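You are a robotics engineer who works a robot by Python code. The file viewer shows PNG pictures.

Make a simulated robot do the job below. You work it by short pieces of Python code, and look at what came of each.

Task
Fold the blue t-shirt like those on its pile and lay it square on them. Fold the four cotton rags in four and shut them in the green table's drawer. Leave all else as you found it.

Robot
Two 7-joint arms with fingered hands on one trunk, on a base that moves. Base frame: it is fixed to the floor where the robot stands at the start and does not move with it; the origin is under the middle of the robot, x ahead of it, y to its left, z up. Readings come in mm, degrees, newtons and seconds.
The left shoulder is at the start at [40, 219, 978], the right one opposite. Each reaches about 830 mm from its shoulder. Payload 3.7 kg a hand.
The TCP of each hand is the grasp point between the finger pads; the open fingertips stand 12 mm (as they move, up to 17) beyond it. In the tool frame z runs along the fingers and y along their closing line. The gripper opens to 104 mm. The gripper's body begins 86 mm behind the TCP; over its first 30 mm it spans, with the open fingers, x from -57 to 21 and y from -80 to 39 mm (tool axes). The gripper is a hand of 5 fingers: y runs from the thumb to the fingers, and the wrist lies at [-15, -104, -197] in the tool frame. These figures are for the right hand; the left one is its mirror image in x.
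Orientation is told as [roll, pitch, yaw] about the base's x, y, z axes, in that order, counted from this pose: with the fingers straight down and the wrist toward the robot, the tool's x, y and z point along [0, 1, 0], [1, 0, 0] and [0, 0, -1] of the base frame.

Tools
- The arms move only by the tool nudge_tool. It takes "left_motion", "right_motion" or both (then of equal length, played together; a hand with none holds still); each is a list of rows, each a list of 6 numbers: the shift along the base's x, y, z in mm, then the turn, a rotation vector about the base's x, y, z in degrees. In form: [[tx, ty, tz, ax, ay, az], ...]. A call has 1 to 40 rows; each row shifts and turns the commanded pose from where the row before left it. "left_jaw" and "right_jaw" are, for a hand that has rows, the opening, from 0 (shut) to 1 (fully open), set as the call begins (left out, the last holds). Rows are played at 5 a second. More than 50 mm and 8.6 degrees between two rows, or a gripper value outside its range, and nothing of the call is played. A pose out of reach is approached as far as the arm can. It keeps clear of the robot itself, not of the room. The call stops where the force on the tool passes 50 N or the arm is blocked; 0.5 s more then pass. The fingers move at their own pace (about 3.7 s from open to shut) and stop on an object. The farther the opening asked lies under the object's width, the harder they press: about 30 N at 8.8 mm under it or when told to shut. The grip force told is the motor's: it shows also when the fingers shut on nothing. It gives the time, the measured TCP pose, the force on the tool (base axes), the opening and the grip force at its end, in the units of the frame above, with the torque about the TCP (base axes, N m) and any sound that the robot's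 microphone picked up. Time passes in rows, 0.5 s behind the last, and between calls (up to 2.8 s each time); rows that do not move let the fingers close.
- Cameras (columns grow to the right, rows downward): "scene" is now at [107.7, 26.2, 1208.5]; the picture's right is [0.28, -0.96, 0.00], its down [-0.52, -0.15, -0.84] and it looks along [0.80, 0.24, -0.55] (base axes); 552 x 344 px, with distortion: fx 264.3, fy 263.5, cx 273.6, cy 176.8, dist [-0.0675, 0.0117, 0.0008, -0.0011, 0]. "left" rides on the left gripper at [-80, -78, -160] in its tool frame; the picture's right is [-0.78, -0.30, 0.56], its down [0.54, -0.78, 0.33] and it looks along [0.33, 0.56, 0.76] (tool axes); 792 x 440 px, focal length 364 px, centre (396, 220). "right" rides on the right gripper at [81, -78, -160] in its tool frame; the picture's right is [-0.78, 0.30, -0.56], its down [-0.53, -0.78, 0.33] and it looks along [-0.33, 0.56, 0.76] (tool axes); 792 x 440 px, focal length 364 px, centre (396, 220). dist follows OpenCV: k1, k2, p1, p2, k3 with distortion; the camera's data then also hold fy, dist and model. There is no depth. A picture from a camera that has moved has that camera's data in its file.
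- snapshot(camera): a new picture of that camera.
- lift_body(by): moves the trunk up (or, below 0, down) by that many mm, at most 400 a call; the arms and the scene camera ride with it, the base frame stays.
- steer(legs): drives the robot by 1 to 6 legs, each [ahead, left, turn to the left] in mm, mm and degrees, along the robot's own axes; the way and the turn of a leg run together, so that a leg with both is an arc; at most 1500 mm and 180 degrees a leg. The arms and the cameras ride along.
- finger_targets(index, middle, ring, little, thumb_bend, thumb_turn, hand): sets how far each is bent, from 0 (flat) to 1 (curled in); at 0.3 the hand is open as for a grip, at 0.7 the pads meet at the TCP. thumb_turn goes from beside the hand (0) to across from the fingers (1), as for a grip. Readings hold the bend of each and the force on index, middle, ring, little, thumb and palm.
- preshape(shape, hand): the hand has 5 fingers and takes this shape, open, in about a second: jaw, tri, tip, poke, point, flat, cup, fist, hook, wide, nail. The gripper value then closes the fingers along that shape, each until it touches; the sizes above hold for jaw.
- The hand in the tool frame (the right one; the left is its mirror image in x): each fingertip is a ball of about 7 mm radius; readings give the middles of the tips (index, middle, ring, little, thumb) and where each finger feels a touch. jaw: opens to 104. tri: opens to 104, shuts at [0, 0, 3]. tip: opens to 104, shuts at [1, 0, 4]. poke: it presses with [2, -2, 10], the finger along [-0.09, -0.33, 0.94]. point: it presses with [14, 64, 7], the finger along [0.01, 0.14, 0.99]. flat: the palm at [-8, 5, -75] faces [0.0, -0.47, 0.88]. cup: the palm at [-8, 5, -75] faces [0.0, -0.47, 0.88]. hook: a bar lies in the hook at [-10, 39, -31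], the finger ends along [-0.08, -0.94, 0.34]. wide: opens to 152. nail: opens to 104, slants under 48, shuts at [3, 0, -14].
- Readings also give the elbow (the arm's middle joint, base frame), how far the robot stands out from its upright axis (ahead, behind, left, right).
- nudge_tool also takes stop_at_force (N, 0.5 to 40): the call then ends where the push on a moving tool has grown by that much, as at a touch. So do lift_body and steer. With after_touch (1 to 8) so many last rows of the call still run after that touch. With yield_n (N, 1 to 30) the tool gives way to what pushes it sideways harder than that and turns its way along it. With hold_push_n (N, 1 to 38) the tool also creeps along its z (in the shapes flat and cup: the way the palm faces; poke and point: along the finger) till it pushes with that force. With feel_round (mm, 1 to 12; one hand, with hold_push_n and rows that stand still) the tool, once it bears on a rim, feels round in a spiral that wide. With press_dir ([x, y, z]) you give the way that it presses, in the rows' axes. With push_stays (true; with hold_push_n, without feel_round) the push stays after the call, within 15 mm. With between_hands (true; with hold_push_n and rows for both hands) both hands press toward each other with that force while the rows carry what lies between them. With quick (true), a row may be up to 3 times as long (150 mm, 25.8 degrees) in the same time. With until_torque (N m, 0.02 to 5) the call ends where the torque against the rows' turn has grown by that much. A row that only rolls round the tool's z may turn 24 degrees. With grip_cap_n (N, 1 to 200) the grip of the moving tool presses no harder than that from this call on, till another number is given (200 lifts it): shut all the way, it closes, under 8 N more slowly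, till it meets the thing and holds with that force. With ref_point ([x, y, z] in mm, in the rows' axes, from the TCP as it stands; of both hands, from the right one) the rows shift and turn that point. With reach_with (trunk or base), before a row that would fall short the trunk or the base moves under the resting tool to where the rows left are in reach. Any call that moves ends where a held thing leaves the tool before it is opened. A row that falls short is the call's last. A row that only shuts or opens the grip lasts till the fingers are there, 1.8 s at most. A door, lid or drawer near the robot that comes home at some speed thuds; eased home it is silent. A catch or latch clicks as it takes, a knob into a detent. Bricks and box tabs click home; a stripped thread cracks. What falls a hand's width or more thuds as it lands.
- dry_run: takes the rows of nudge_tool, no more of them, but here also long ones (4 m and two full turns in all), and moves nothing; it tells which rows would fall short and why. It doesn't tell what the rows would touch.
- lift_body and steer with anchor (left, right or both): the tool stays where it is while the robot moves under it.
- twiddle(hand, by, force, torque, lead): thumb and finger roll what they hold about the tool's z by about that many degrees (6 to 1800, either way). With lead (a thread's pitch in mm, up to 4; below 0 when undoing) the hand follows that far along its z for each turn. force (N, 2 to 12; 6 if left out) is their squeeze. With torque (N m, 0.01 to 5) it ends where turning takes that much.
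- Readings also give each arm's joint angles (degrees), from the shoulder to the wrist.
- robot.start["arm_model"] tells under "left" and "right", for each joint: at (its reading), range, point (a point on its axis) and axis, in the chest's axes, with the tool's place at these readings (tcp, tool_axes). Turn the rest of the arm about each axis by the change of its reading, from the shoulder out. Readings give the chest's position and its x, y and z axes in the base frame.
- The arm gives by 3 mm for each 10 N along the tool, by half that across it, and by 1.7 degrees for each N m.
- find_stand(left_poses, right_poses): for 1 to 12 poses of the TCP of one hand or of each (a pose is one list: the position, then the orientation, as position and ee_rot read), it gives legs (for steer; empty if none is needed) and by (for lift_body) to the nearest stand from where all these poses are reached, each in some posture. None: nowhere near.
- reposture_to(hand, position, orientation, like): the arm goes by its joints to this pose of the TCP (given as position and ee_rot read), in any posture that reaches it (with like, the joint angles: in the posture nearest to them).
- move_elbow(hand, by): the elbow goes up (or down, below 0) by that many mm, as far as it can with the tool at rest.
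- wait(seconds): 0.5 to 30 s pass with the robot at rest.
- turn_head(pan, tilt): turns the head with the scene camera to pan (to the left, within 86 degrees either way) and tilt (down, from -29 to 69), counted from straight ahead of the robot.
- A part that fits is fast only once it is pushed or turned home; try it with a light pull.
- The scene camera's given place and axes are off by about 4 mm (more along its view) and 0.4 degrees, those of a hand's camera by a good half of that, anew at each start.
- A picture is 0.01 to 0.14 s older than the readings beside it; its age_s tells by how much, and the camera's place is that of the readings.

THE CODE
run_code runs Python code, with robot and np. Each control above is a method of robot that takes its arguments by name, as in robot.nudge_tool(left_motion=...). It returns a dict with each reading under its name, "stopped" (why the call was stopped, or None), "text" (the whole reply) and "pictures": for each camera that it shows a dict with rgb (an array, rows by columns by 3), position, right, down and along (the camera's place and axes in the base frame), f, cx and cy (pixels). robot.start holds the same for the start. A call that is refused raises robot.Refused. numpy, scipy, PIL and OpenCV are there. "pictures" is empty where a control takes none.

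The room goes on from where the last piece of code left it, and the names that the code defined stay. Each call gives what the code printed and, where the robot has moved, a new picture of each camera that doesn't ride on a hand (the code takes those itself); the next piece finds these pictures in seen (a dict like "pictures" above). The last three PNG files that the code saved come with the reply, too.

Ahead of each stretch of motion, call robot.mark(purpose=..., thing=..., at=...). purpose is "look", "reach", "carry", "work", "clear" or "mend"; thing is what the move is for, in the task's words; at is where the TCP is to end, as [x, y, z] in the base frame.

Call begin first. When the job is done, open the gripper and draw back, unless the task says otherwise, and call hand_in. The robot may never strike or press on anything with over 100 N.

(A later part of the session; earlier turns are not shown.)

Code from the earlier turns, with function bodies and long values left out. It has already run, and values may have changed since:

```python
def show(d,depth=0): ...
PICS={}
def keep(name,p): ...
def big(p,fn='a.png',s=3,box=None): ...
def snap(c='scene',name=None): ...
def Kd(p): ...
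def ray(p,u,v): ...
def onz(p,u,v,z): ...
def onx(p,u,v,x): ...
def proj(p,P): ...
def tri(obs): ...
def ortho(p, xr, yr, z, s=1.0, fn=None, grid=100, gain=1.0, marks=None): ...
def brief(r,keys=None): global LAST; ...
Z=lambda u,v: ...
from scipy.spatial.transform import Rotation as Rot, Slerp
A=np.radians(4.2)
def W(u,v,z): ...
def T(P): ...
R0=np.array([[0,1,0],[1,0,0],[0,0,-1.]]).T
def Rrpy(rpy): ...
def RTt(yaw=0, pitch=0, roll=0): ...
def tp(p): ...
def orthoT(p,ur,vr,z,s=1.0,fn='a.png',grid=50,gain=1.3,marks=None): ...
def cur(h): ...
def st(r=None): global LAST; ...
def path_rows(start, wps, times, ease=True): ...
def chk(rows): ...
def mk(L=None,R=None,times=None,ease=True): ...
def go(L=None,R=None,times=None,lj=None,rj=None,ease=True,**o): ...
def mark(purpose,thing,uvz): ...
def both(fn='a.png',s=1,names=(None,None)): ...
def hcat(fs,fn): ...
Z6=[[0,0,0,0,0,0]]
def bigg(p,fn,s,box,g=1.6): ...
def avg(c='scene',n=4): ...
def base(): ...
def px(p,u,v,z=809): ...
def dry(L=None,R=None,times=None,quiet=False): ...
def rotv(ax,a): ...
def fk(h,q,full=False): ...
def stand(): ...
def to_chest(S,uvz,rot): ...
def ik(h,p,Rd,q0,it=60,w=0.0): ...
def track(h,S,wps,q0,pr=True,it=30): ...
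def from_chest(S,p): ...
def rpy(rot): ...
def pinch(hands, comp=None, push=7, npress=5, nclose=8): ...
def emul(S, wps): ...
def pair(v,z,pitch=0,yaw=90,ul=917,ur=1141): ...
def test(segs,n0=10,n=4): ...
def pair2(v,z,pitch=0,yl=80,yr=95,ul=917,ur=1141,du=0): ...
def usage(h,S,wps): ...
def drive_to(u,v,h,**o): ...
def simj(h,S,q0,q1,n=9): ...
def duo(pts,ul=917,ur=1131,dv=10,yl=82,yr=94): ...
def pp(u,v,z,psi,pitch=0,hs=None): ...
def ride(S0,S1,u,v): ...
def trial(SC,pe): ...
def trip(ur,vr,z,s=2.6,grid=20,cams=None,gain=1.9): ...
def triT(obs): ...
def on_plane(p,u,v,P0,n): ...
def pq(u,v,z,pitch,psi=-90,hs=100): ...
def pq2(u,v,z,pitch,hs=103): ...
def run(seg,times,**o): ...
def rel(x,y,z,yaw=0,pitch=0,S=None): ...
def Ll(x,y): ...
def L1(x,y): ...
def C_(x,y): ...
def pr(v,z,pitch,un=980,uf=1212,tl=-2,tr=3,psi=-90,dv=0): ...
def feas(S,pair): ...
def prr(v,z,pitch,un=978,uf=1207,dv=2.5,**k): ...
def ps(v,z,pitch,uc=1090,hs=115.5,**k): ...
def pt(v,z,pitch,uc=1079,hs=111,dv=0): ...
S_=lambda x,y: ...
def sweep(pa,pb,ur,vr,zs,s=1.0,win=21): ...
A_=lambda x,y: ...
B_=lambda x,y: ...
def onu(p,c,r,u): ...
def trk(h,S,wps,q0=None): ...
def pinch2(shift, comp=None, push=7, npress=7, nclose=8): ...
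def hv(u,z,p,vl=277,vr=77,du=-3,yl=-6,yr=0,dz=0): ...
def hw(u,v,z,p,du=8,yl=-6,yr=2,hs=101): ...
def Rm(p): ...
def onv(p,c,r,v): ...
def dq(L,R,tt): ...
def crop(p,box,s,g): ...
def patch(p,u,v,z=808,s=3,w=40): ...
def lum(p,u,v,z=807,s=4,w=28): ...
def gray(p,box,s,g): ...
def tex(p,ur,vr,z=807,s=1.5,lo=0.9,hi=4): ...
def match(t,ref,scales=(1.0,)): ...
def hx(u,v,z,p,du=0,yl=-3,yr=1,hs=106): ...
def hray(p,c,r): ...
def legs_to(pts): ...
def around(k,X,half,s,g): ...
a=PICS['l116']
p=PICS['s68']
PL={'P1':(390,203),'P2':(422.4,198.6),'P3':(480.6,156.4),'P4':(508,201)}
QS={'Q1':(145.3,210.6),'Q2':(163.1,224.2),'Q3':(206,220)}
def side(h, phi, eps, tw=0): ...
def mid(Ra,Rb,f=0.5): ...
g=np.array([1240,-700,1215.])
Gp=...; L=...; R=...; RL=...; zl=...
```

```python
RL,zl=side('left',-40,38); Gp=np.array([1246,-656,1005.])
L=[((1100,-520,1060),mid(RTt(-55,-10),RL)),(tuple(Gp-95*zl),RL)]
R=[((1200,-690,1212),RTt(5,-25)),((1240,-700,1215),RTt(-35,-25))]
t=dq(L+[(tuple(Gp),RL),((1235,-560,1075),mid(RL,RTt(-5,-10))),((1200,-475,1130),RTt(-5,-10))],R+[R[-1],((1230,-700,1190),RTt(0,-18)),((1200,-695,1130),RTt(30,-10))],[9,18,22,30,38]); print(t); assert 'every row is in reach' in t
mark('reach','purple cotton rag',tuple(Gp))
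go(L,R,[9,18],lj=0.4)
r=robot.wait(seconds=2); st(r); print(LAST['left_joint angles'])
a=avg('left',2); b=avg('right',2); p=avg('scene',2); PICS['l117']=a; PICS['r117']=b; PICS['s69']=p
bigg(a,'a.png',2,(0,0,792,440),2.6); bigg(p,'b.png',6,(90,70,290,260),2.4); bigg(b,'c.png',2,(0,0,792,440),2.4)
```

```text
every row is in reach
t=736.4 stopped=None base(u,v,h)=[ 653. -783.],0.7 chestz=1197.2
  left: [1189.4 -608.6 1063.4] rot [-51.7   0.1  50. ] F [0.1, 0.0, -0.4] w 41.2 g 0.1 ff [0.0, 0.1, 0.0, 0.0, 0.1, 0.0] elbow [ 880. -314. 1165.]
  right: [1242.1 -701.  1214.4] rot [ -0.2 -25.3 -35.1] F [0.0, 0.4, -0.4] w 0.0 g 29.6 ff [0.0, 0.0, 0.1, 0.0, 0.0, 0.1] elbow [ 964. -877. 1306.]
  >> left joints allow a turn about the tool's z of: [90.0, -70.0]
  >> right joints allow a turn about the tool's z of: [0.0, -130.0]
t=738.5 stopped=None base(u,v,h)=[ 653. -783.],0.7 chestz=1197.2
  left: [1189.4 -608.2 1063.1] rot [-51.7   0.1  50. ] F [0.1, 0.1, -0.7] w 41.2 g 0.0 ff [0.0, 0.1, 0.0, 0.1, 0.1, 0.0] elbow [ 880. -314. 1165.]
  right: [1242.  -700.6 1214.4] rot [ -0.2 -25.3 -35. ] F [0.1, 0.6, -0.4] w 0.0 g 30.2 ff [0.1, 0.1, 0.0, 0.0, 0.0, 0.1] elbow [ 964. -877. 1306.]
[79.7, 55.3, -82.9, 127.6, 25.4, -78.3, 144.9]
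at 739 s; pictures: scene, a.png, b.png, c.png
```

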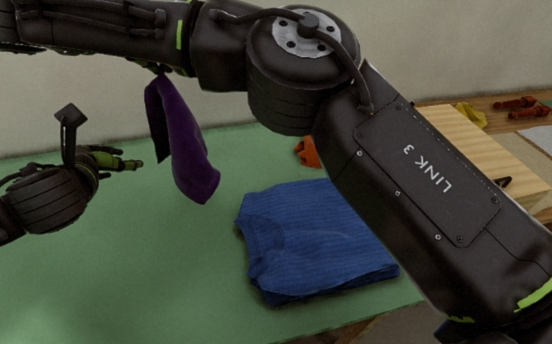

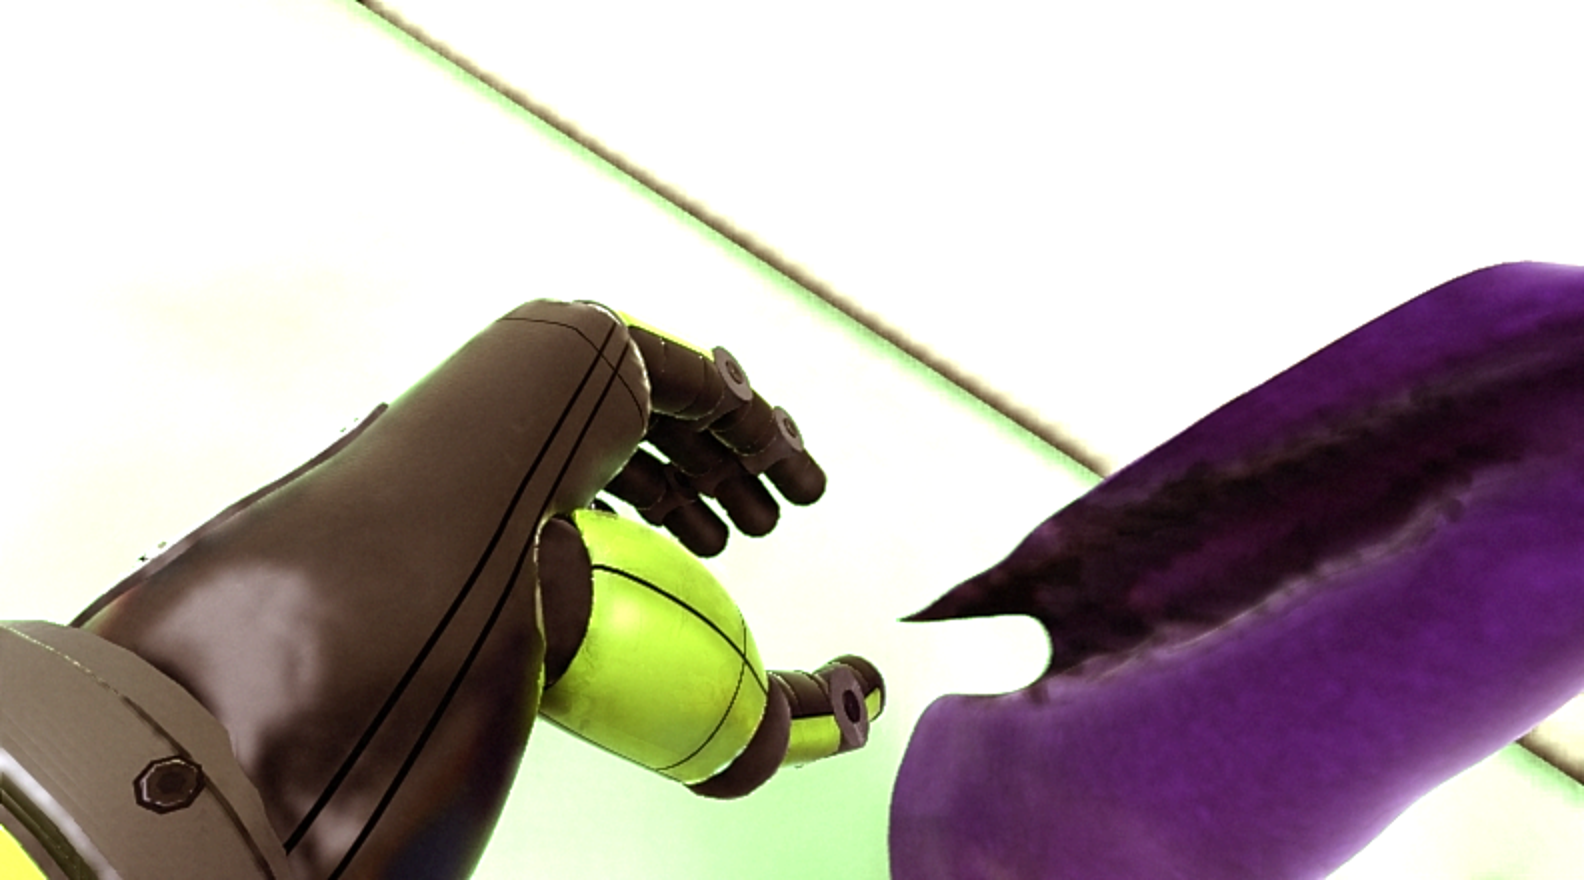

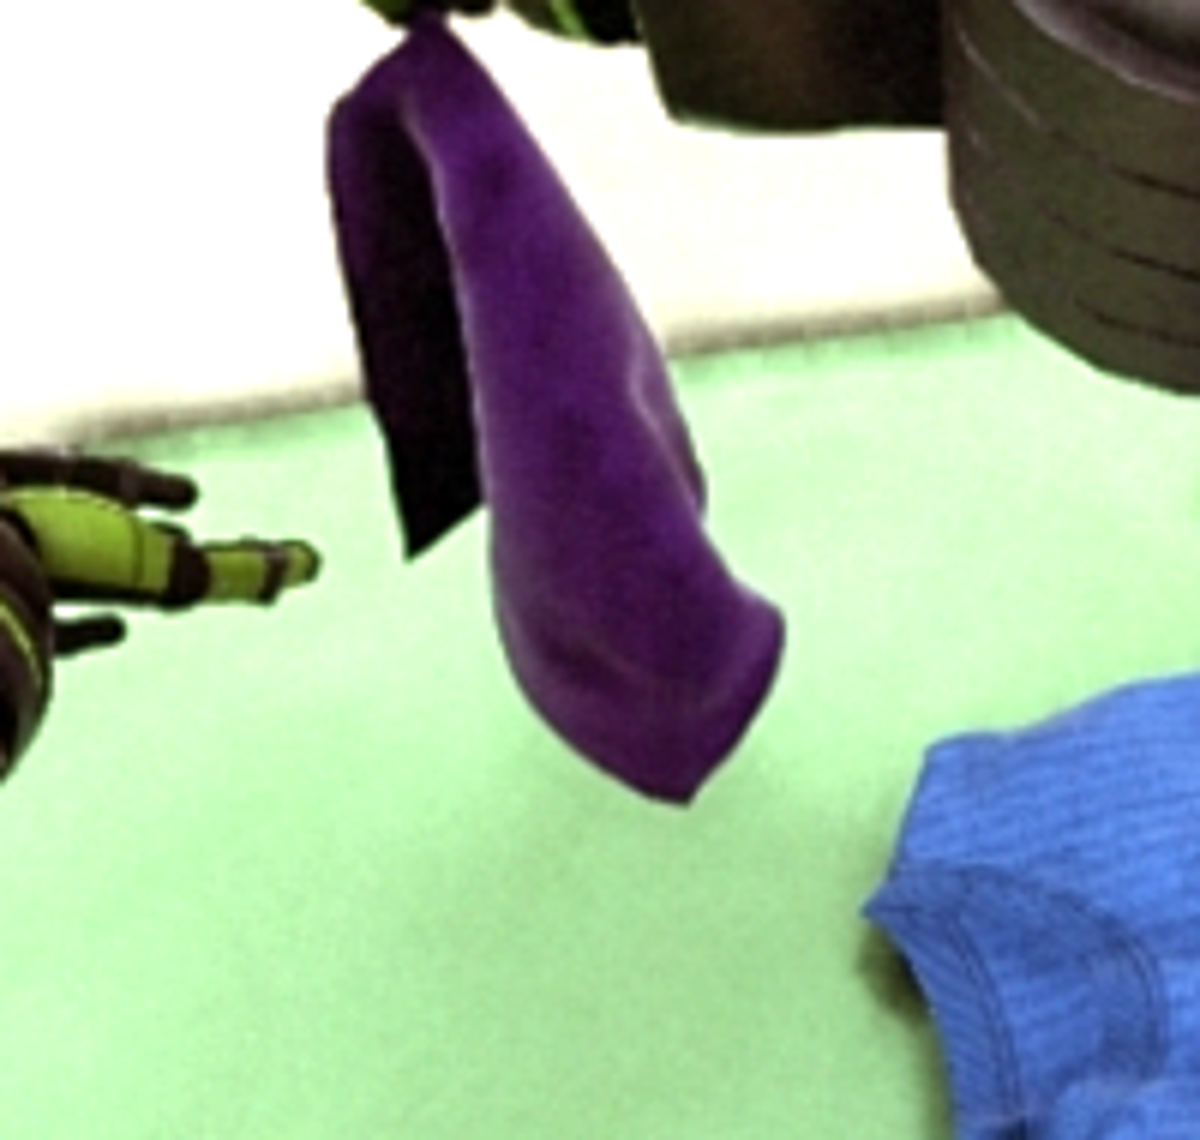

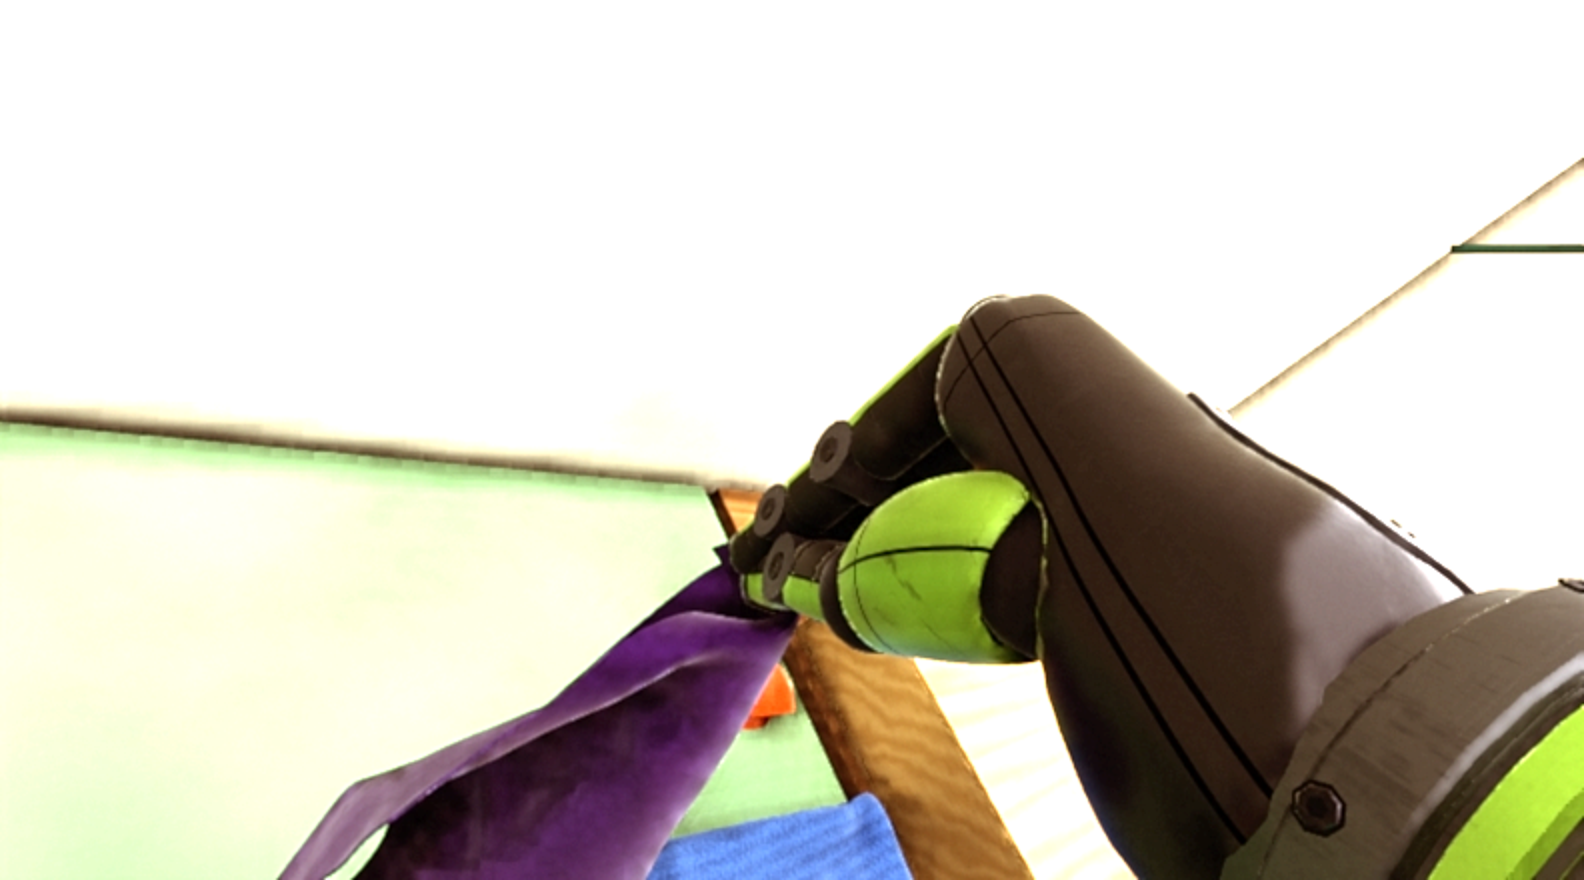

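```python
a=PICS['l117']; p=PICS['s69']
C,e=tri([(a,450,310),(p,158,163.3)]); print(T(C).round(1),e)
def intool(h,X):
    P0,Rr=cur(h); return ((Rr.as_matrix()@R0).T@(X-P0)).round(1)
print('corner in tool',intool('left',C))
# bottom edge direction: match along epipolar line
for lp in [(480,308.5),(500,307.5),(515,308)]:
    best=min(((np.abs(tri([(a,*lp),(p,158+t*12,163.3-t*8.7)])[1]).sum(),t) for t in np.linspace(0,1.6,33)))
    X,e=tri([(a,*lp),(p,158+best[1]*12,163.3-best[1]*8.7)]); print(lp,best,T(X).round(),intool('left',X))
for lp in [(520,260),(560,236)]:
    best=min(((np.abs(tri([(a,*lp),(p,158-t*10,163.3-t*48)])[1]).sum(),t) for t in np.linspace(0,1.6,65)))
    X,e=tri([(a,*lp),(p,158-best[1]*10,163.3-best[1]*48)]); print('edge',lp,best,T(X).round(),intool('left',X))
P0,Rr=cur('left'); M=Rr.as_matrix()@R0
print([ (proj(a,P0+M@np.array(t))[0]*2).round() for t in LAST['left_fingertips']],[ ((proj(p,P0+M@np.array(t))[0]-[90,70])*6).round() for t in LAST['left_fingertips']])
a2=snap('left'); m=(a2['rgb'][295:325,440:470].astype(int)); print('now',np.argwhere((m[...,1]<40)&(np.arange(30)[None,:]>4))[:,1].min()+440)
```

```text
[1244.3 -642.8  993. ] [array([ 2. , -0.6]), array([-0.4,  0.6])]
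corner in tool [15.2  8.9 93.9]
(480, 308.5) (np.float64(0.1), np.float64(0.6000000000000001)) [1258. -660.  996.] [ -0.2   4.4 109.1]
(500, 307.5) (np.float64(0.5), np.float64(1.1)) [1270. -673.  996.] [-11.3   2.1 123.3]
(515, 308) (np.float64(0.7000000000000001), np.float64(1.4000000000000001)) [1275. -683.  999.] [-19.7  -1.9 129. ]
edge (520, 260) (np.float64(0.0), np.float64(0.5750000000000001)) [1247. -655. 1071.] [-51.6   1.3  53.2]
edge (560, 236) (np.float64(0.9), np.float64(0.8250000000000001)) [1243. -660. 1103.] [-77.6  -5.5  33.3]
[array([801., 480.]), array([755., 513.]), array([707., 533.]), array([641., 542.]), array([845., 679.])] [array([178., 496.]), array([171., 546.]), array([153., 590.]), array([107., 630.]), array([290., 568.])]
now 452
at 739 s; pictures: none, as the robot has not moved
```

```python
P0,Rr=cur('left'); M=Rr.as_matrix()@R0
G1=T(P0+M@np.array([-17,3,45.])); G2=T(P0+M@np.array([-17,3,99.])); print(G1,G2)
mark('reach','purple cotton rag',tuple(G2))
go([(tuple(G1),RL),(tuple(G2),RL)],None,[4,9])
a=snap('left','l118'); p=snap('scene','s70')
bigg(a,'a.png',2,(0,0,792,440),2.6); bigg(p,'b.png',6,(90,70,290,260),2.4)
```

```text
[1226.48349486 -635.44033646 1048.54592804] [1258.90932105 -662.72508771 1015.0779113 ]
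t=741.9 stopped=None base(u,v,h)=[ 653. -783.],0.7 chestz=1199.4
  left: [1258.6 -662.7 1015.4] rot [-52.1   0.1  50.1] F [0.3, 0.1, -0.6] w 41.2 g 0.2 ff [0.1, 0.0, 0.0, 0.0, 0.1, 0.1] elbow [ 934. -374. 1136.]
  right: [1241.9 -700.6 1214.5] rot [ -0.2 -25.3 -35. ] F [0.0, 0.4, -0.5] w 0.0 g 29.9 ff [0.0, 0.0, 0.0, 0.1, 0.0, 0.0] elbow [ 964. -877. 1308.]
  >> left joints allow a turn about the tool's z of: [80.0, -90.0]
at 742 s; pictures: scene, a.png, b.png
```

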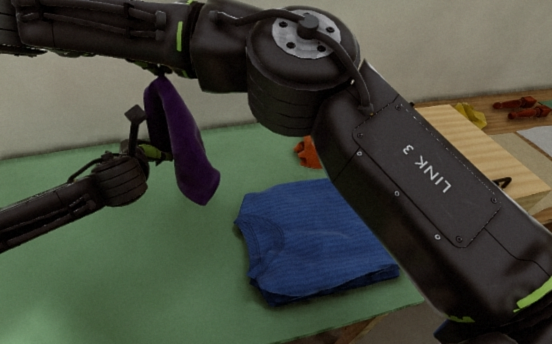

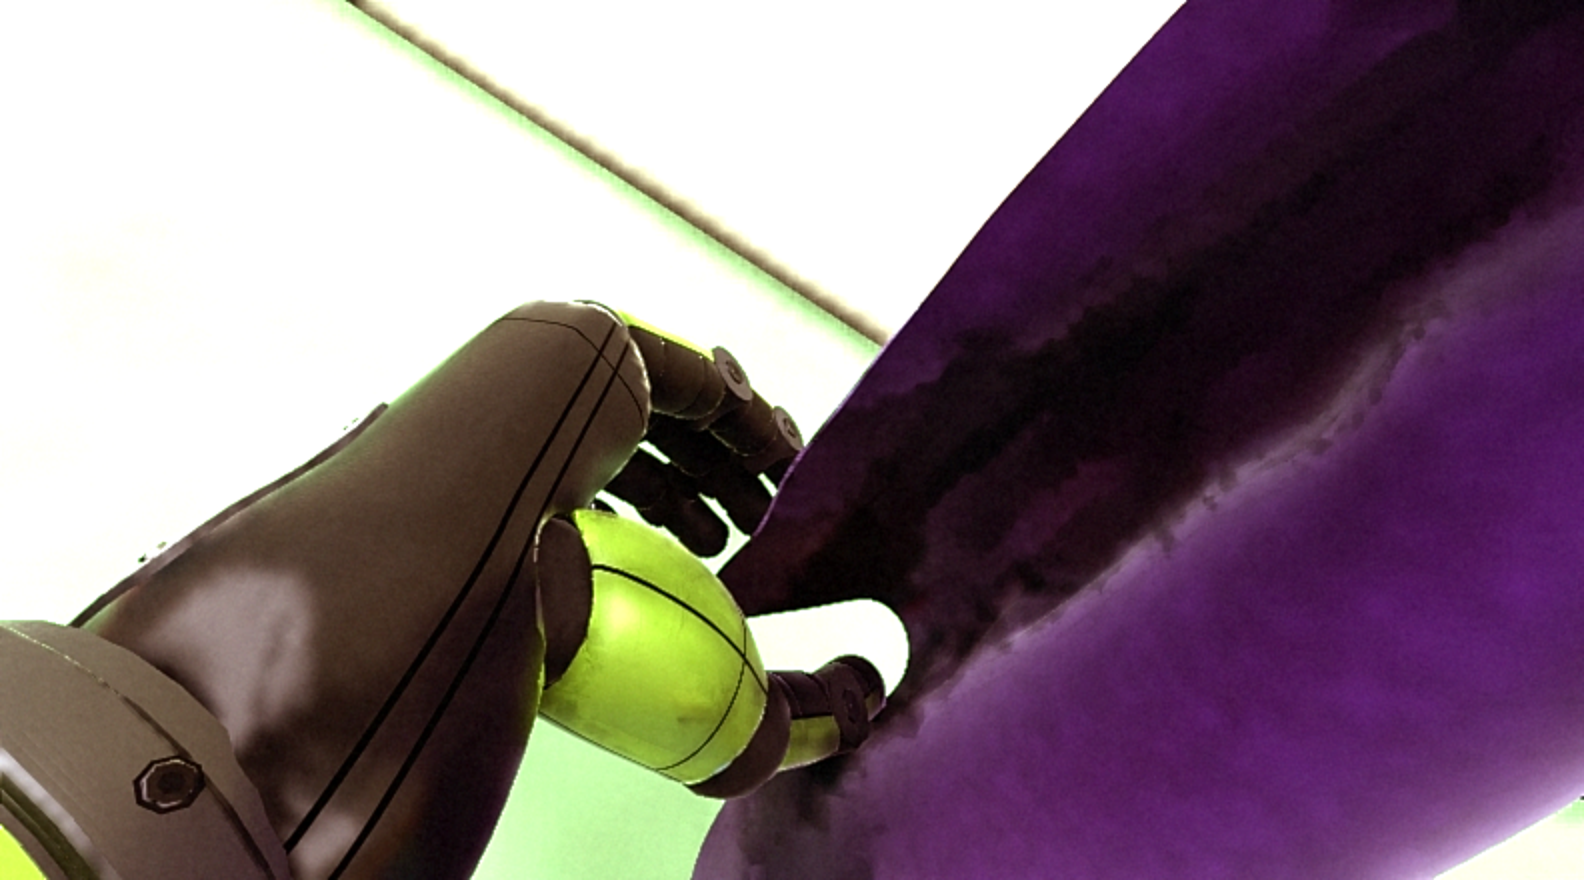

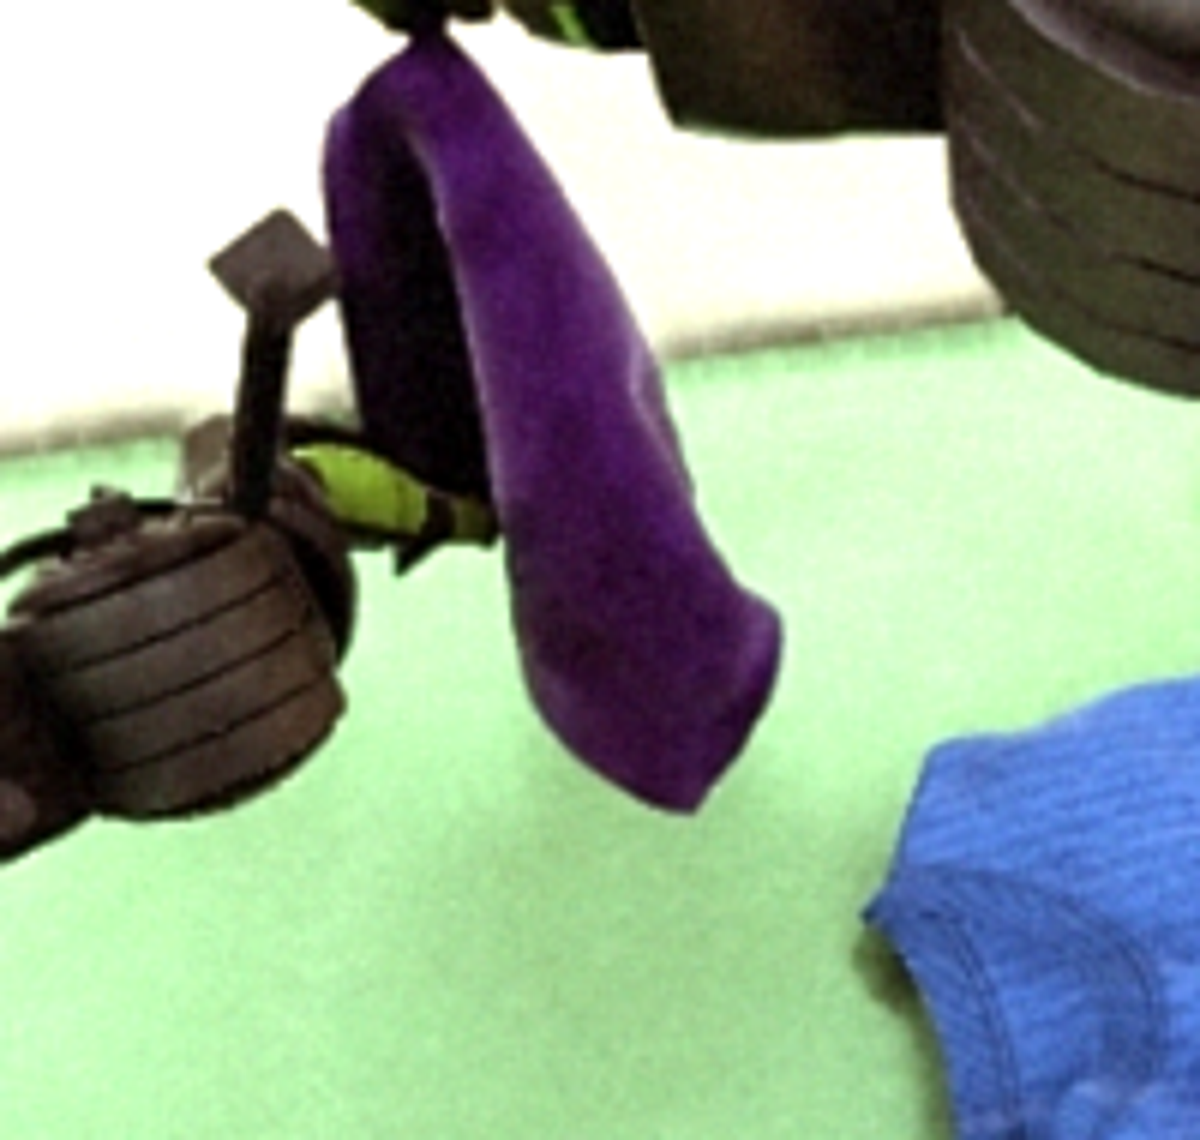

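```python
r=robot.nudge_tool(left_motion=Z6*3,left_jaw=0); st(r)
L=[((1235,-570,1060),mid(RL,RTt(-12,-5),0.45)),((1170,-505,1105),mid(RL,RTt(-12,-5),0.85)),((1100,-492,1100),RTt(-12,0))]
R=[((1225,-700,1190),RTt(-28,-18)),((1165,-700,1135),RTt(-18,-8)),((1100,-697,1100),RTt(-12,0))]
tt=[7,14,20]
rows=mk(L,R,tt); dd=np.linalg.norm((np.array(rows['left_motion'])[:,:3].cumsum(0)+cur('left')[0])-(np.array(rows['right_motion'])[:,:3].cumsum(0)+cur('right')[0]),axis=1); print(dd.round())
t=dq(L,R,tt); print(t); assert 'every row is in reach' in t and dd.max()<210
mark('work','purple cotton rag',(1100,-697,1100))
go(L,R,tt)
a,b=both('b.png',1,('l119','r119')); p=snap('scene','s71'); bigg(p,'a.png',5,(0,60,280,300),2.0)
```

```text
t=745.2 stopped=None base(u,v,h)=[ 653. -783.],0.7 chestz=1199.4
  left: [1258.6 -662.1 1016.5] rot [-52.1   0.1  50.1] F [0.4, -0.4, 0.9] w 0.0 g 30.3 ff [0.1, 0.1, 0.1, 0.0, 0.0, 0.0] elbow [ 934. -374. 1136.]
  right: [1241.9 -700.5 1214.1] rot [ -0.2 -25.3 -35. ] F [0.3, 0.5, -1.4] w 0.0 g 29.7 ff [0.1, 0.0, 0.0, 0.1, 0.1, 0.0] elbow [ 964. -877. 1307.]
  >> left joints allow a turn about the tool's z of: [80.0, -90.0]
[198. 194. 191. 188. 186. 185. 184. 184. 183. 185. 187. 191. 195. 197.
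 199. 201. 202. 204. 205. 205.]
every row is in reach
t=749.9 stopped=None base(u,v,h)=[ 653. -783.],0.7 chestz=1199.8
  left: [1098.1 -496.1 1099.3] rot [ -0.1  -0.2 -13. ] F [0.5, -11.5, -1.5] w 0.0 g 30.0 ff [0.0, 0.0, 0.1, 0.0, 0.0, 0.0] elbow [ 787. -265. 1231.]
  right: [1097.9 -693.7 1102. ] rot [  0.8   0.  -12.1] F [0.0, 11.9, 1.3] w 0.0 g 30.2 ff [0.0, 0.0, 0.0, 0.1, 0.1, 0.1] elbow [ 995. -986. 1298.]
  >> left joints allow a turn about the tool's z of: [190.0, -150.0]
  >> right joints allow a turn about the tool's z of: [70.0, -180.0]
at 750 s; pictures: scene, b.png, a.png
```

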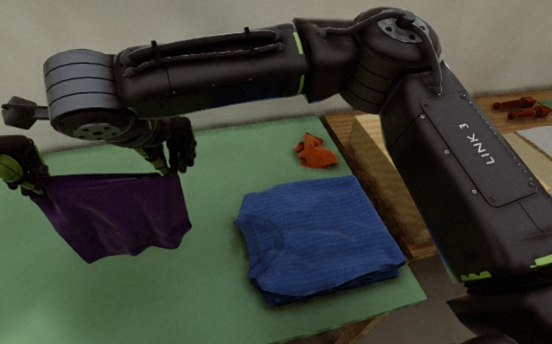

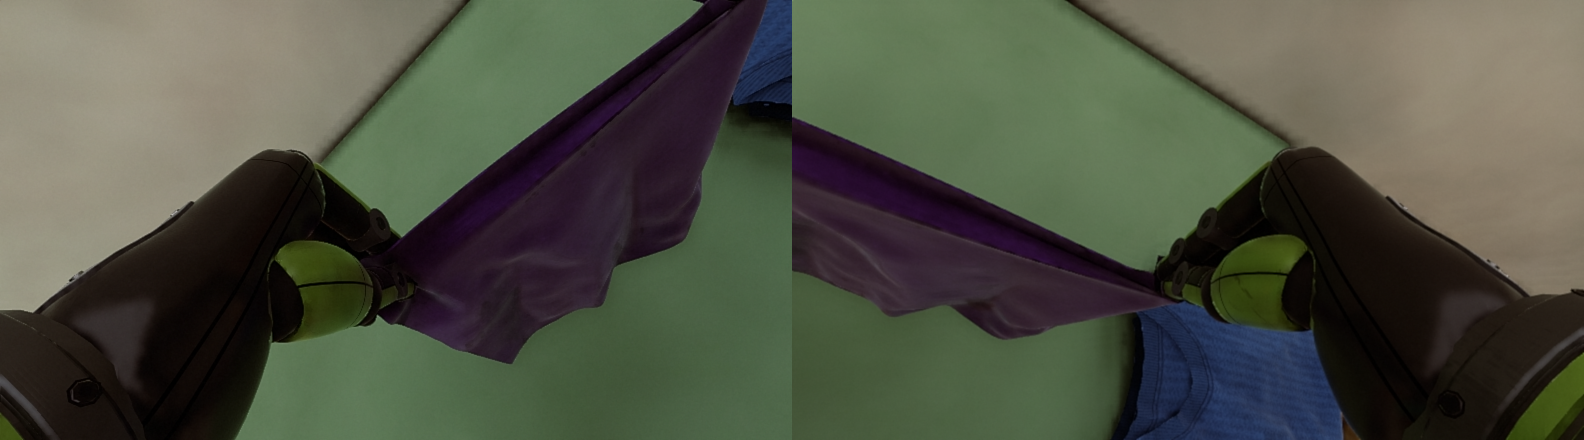

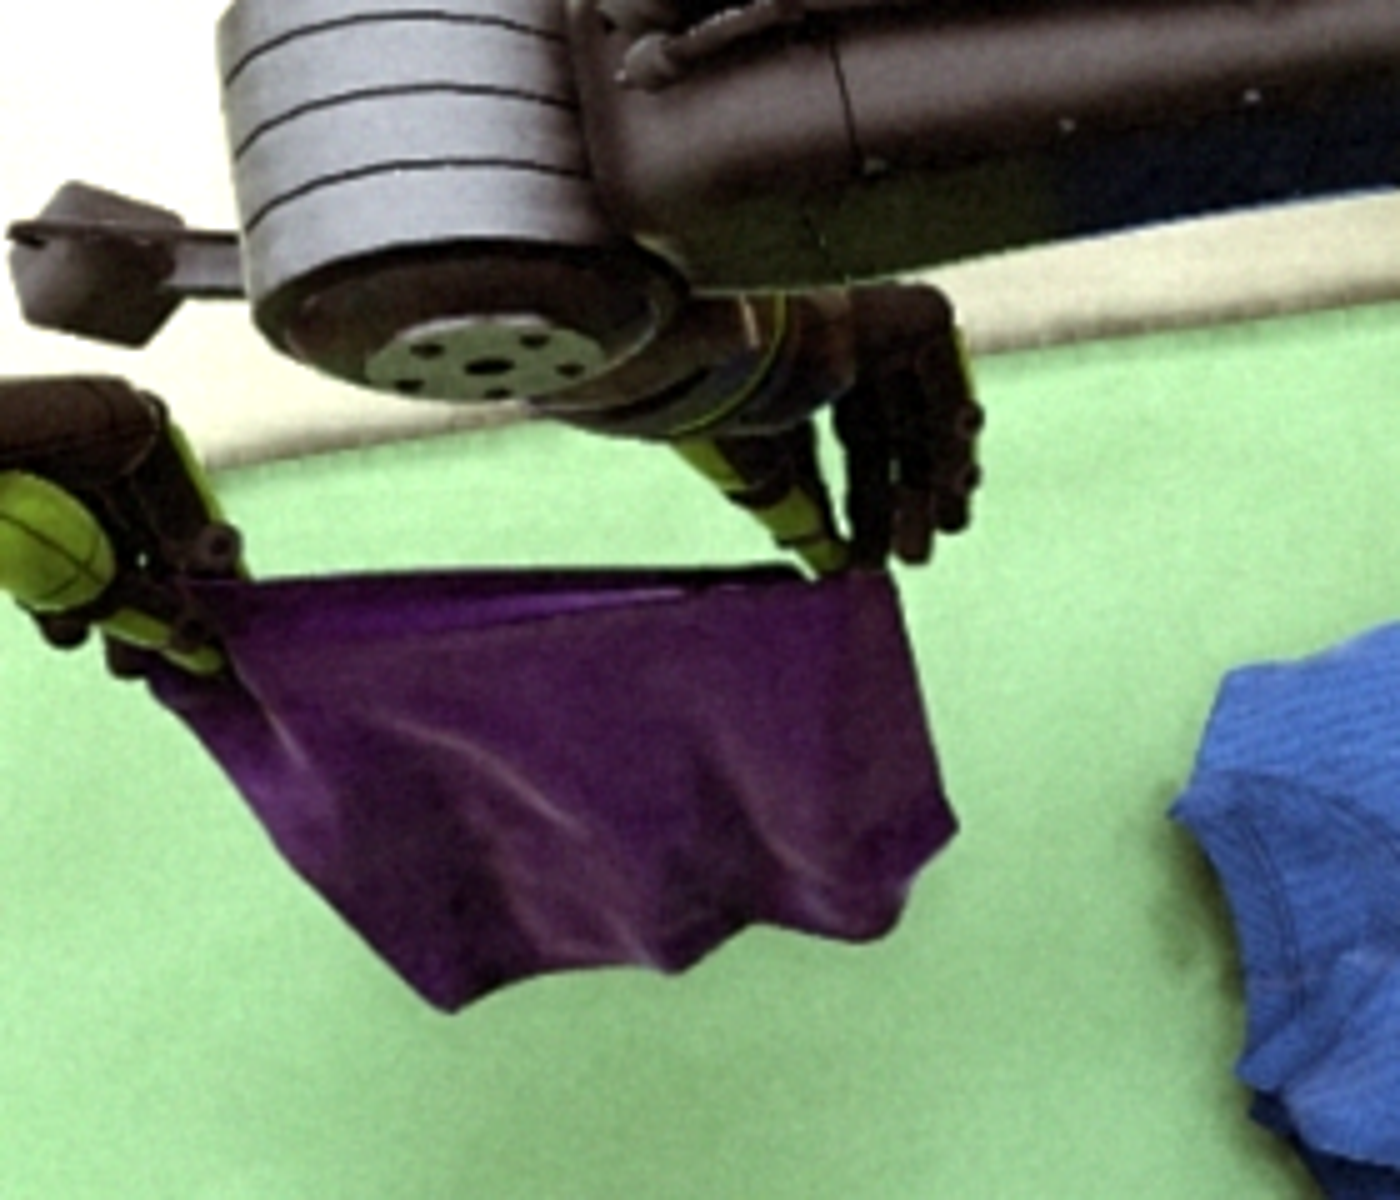

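```python
st(LAST)
```

```text
t=749.9 stopped=None base(u,v,h)=[ 653. -783.],0.7 chestz=1199.8
  left: [1098.1 -496.1 1099.3] rot [ -0.1  -0.2 -13. ] F [0.5, -11.5, -1.5] w 0.0 g 30.0 ff [0.0, 0.0, 0.1, 0.0, 0.0, 0.0] elbow [ 787. -265. 1231.]
  right: [1097.9 -693.7 1102. ] rot [  0.8   0.  -12.1] F [0.0, 11.9, 1.3] w 0.0 g 30.2 ff [0.0, 0.0, 0.0, 0.1, 0.1, 0.1] elbow [ 995. -986. 1298.]
  >> left joints allow a turn about the tool's z of: [190.0, -150.0]
  >> right joints allow a turn about the tool's z of: [70.0, -180.0]
at 750 s; pictures: none, as the robot has not moved
```

```python
p=snap('scene'); bigg(p,'s.png',2,(0,0,552,344),1.2)
both('a.png',1)
```

```text
at 752 s; pictures: s.png, a.png
```

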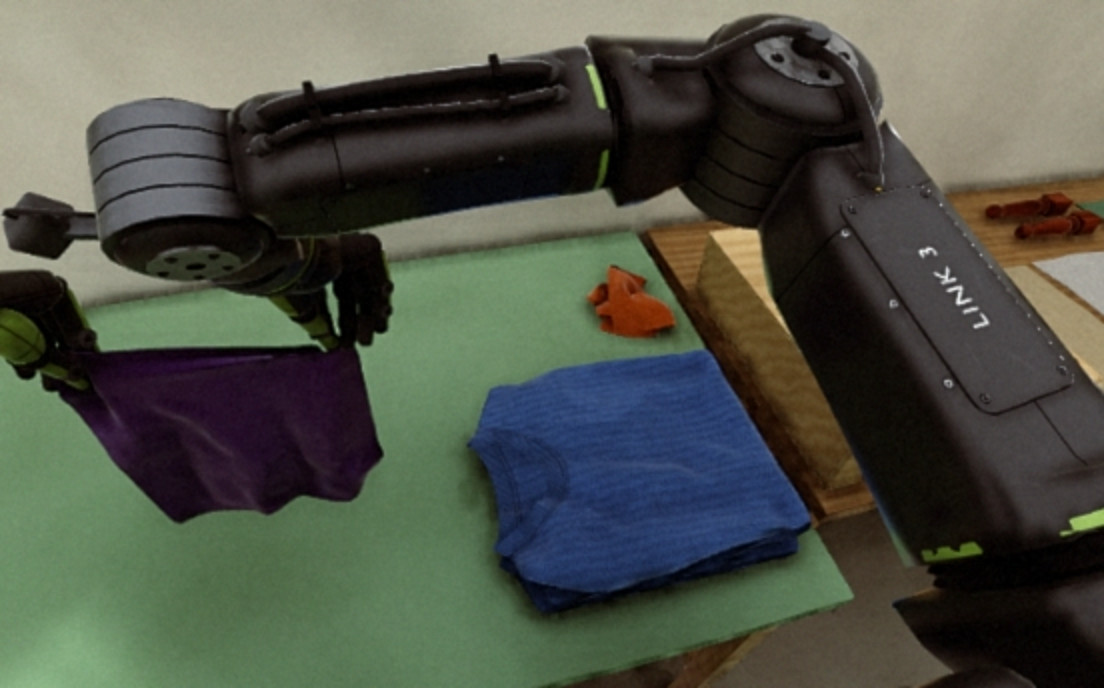

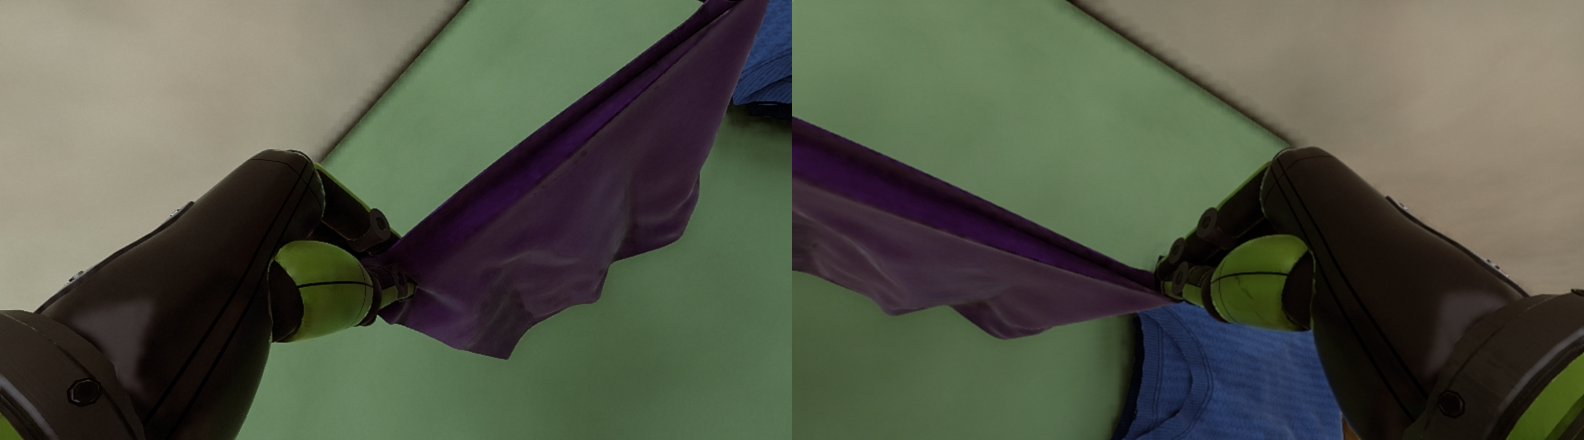

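```python
a=avg('left'); b=avg('right'); p=avg('scene')
bigg(a,'a.png',3,(330,0,792,380),2.0)
bigg(b,'b.png',3,(0,90,460,380),2.0)
bigg(p,'s.png',6,(0,140,220,280),1.8)
print(a['position'],T(a['position']),T(b['position']))
```

```text
[1041.  -481.3 1257.9] [1002.95482651 -556.2484211  1257.9       ] [1037.72550563 -601.61680077 1262.3       ]
at 752 s; pictures: a.png, b.png, s.png
```

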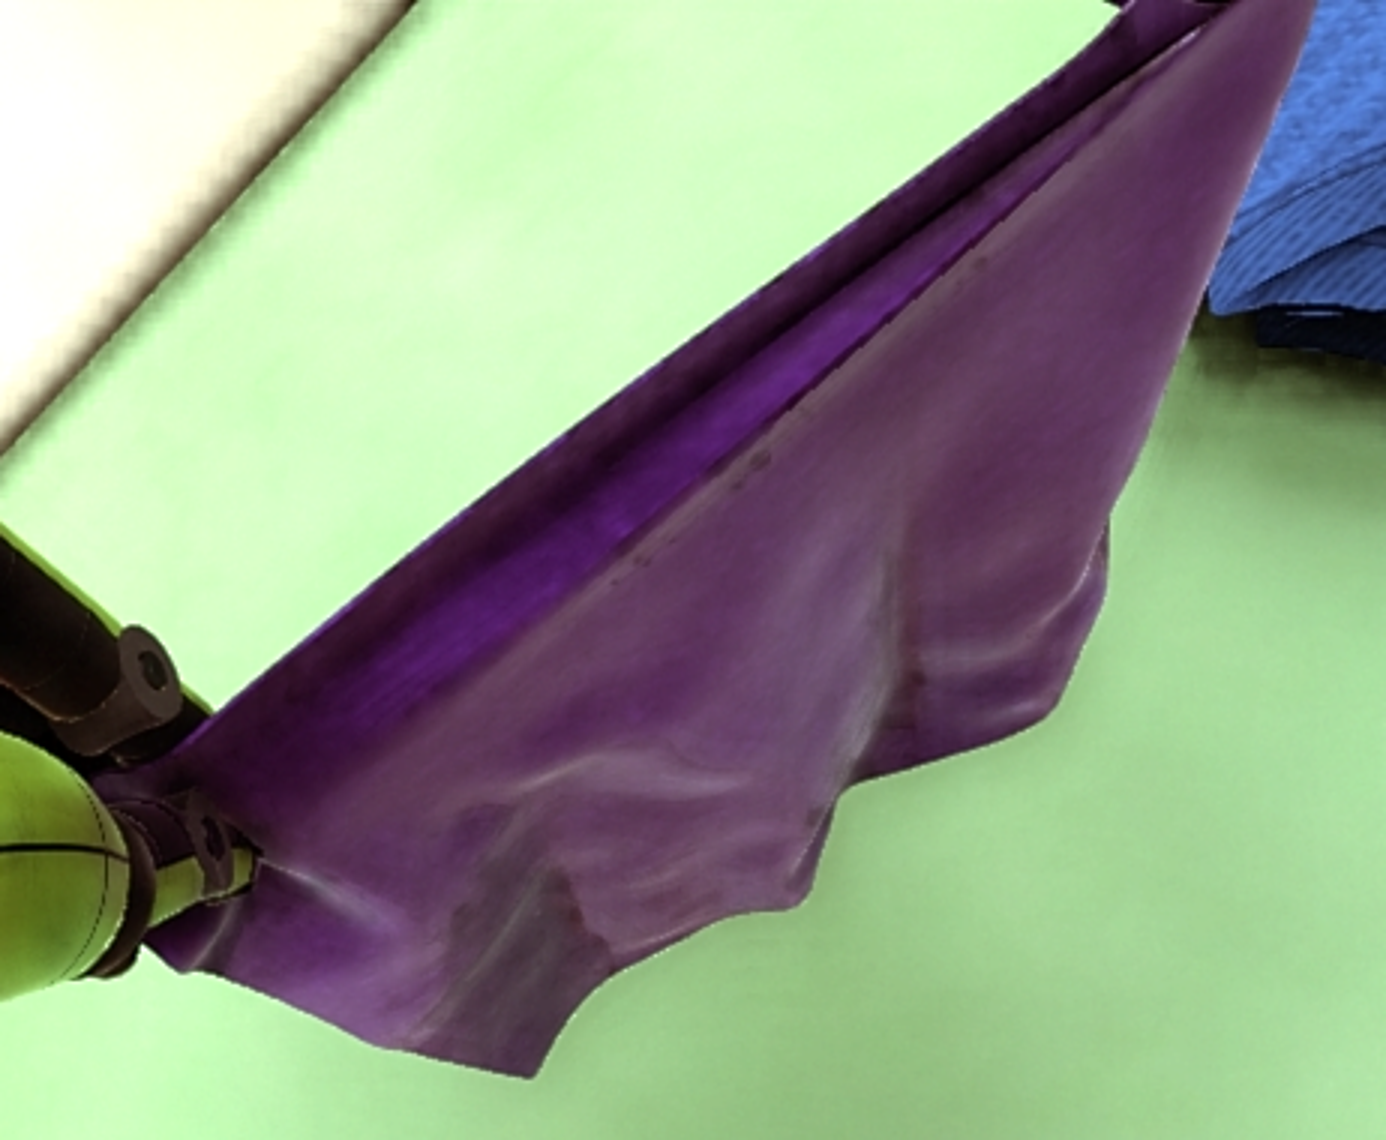

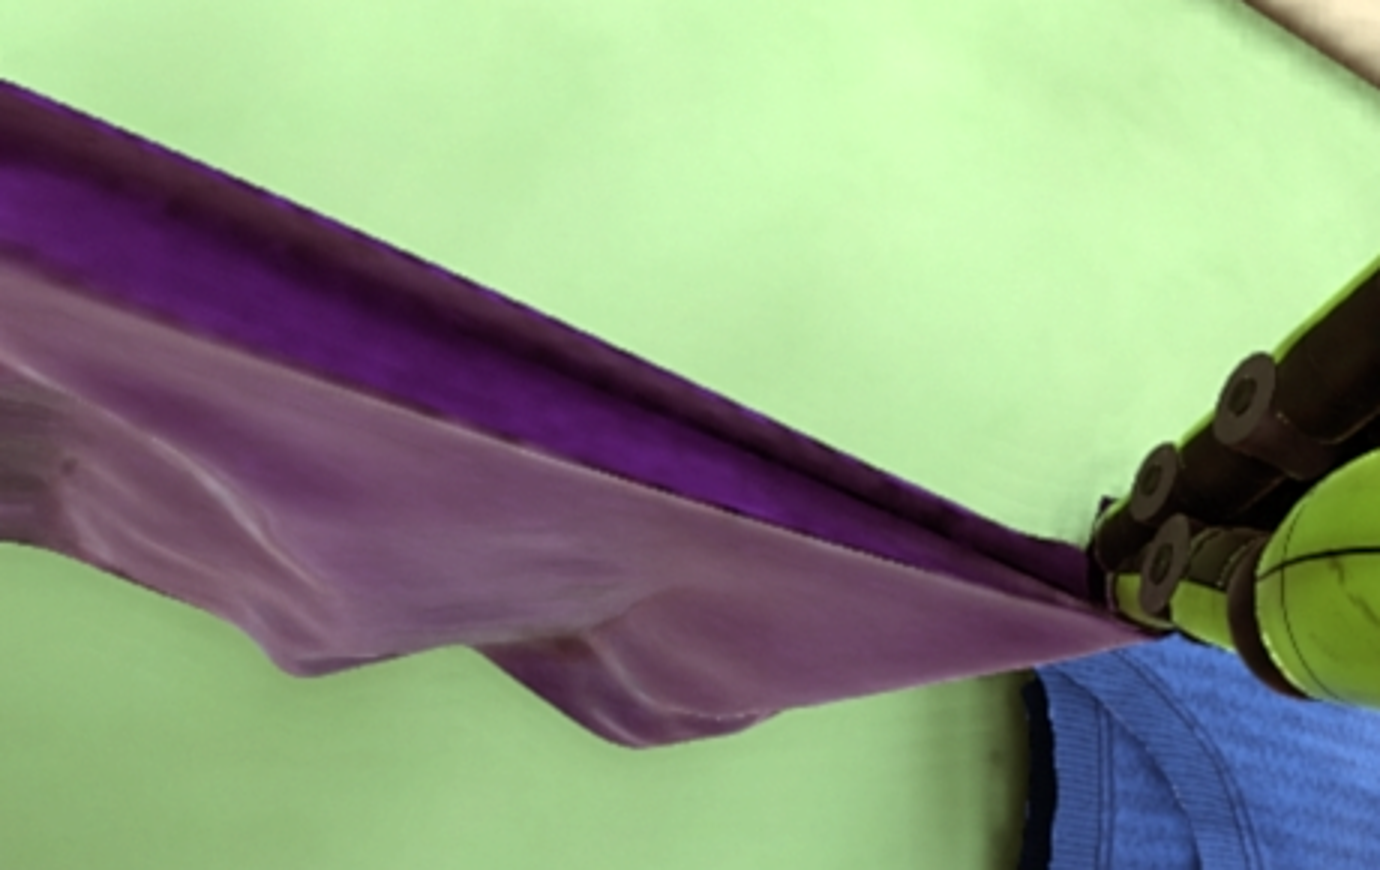

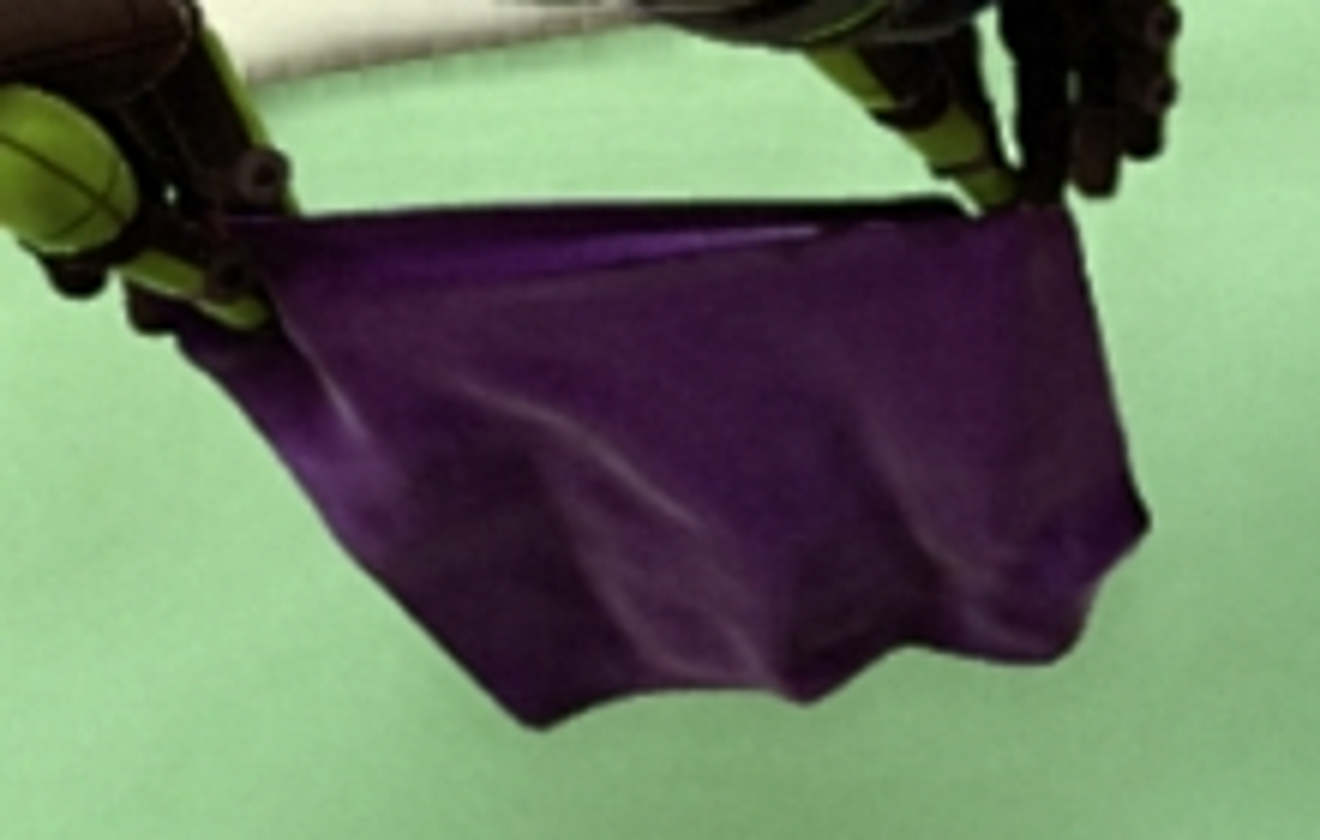

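```python
def hp(u,z,p,hs=96,v=-595,yl=-12,yr=-10): return hw(u,v,z,p,du=0,yl=yl,yr=yr,hs=hs)
for u0 in (985,1020,1050):
  for pe in (-20,-35):
    seg=[hp(u0,1052,0),hp(u0+60,998,4),hp(u0+130,945,8),hp(u0+205,900,10),hp(u0+140,912,-5),hp(u0+80,895,pe*0.6),hp(u0+48,855,pe),hp(u0+38,825,pe)]
    tt=[1.2,0.8,0.8,1.0,0.8,0.8,0.6,0.8]
    print(u0,pe,dq([q[0] for q in seg],[q[1] for q in seg],tt))
```

```text
Traceback (most recent call last):
  File "code180", line 2, in dq
    d=dry(L,R,tt,quiet=True); t='\n'.join(l for l in d['text'].split('\n') if 'fingertips' not in l); return t[:150]
  File "code27", line 4, in dry
    kw=mk(L,R,times)
  File "code11", line 51, in mk
    if L: kw['left_motion']=path_rows(cur('left'),L,times,ease)
                            ~~~~~~~~~^^^^^^^^^^^^^^^^^^^^^^^^^^
  File "code11", line 41, in path_rows
    pos=PchipInterpolator(t,np.array(P))(tt)
        ~~~~~~~~~~~~~~~~~^^^^^^^^^^^^^^^
ValueError: `x` must be strictly increasing sequence.
at 752 s; pictures: none, as the robot has not moved
```

```python
for u0 in (985,1020,1050):
  for pe in (-20,-35):
    seg=[hp(u0,1052,0),hp(u0+60,998,4),hp(u0+130,945,8),hp(u0+205,900,10),hp(u0+140,912,-5),hp(u0+80,895,pe*0.6),hp(u0+48,855,pe),hp(u0+38,825,pe)]
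    tt=list(np.cumsum([1.2,0.8,0.8,1.0,0.8,0.8,0.6,0.8]))
    print(u0,pe,dq([q[0] for q in seg],[q[1] for q in seg],tt))
```

```text
985 -20 every row is in reach
985 -35 every row is in reach
1020 -20 every row is in reach
1020 -35 every row is in reach
1050 -20 every row is in reach
1050 -35 every row is in reach
at 752 s; pictures: scene
```

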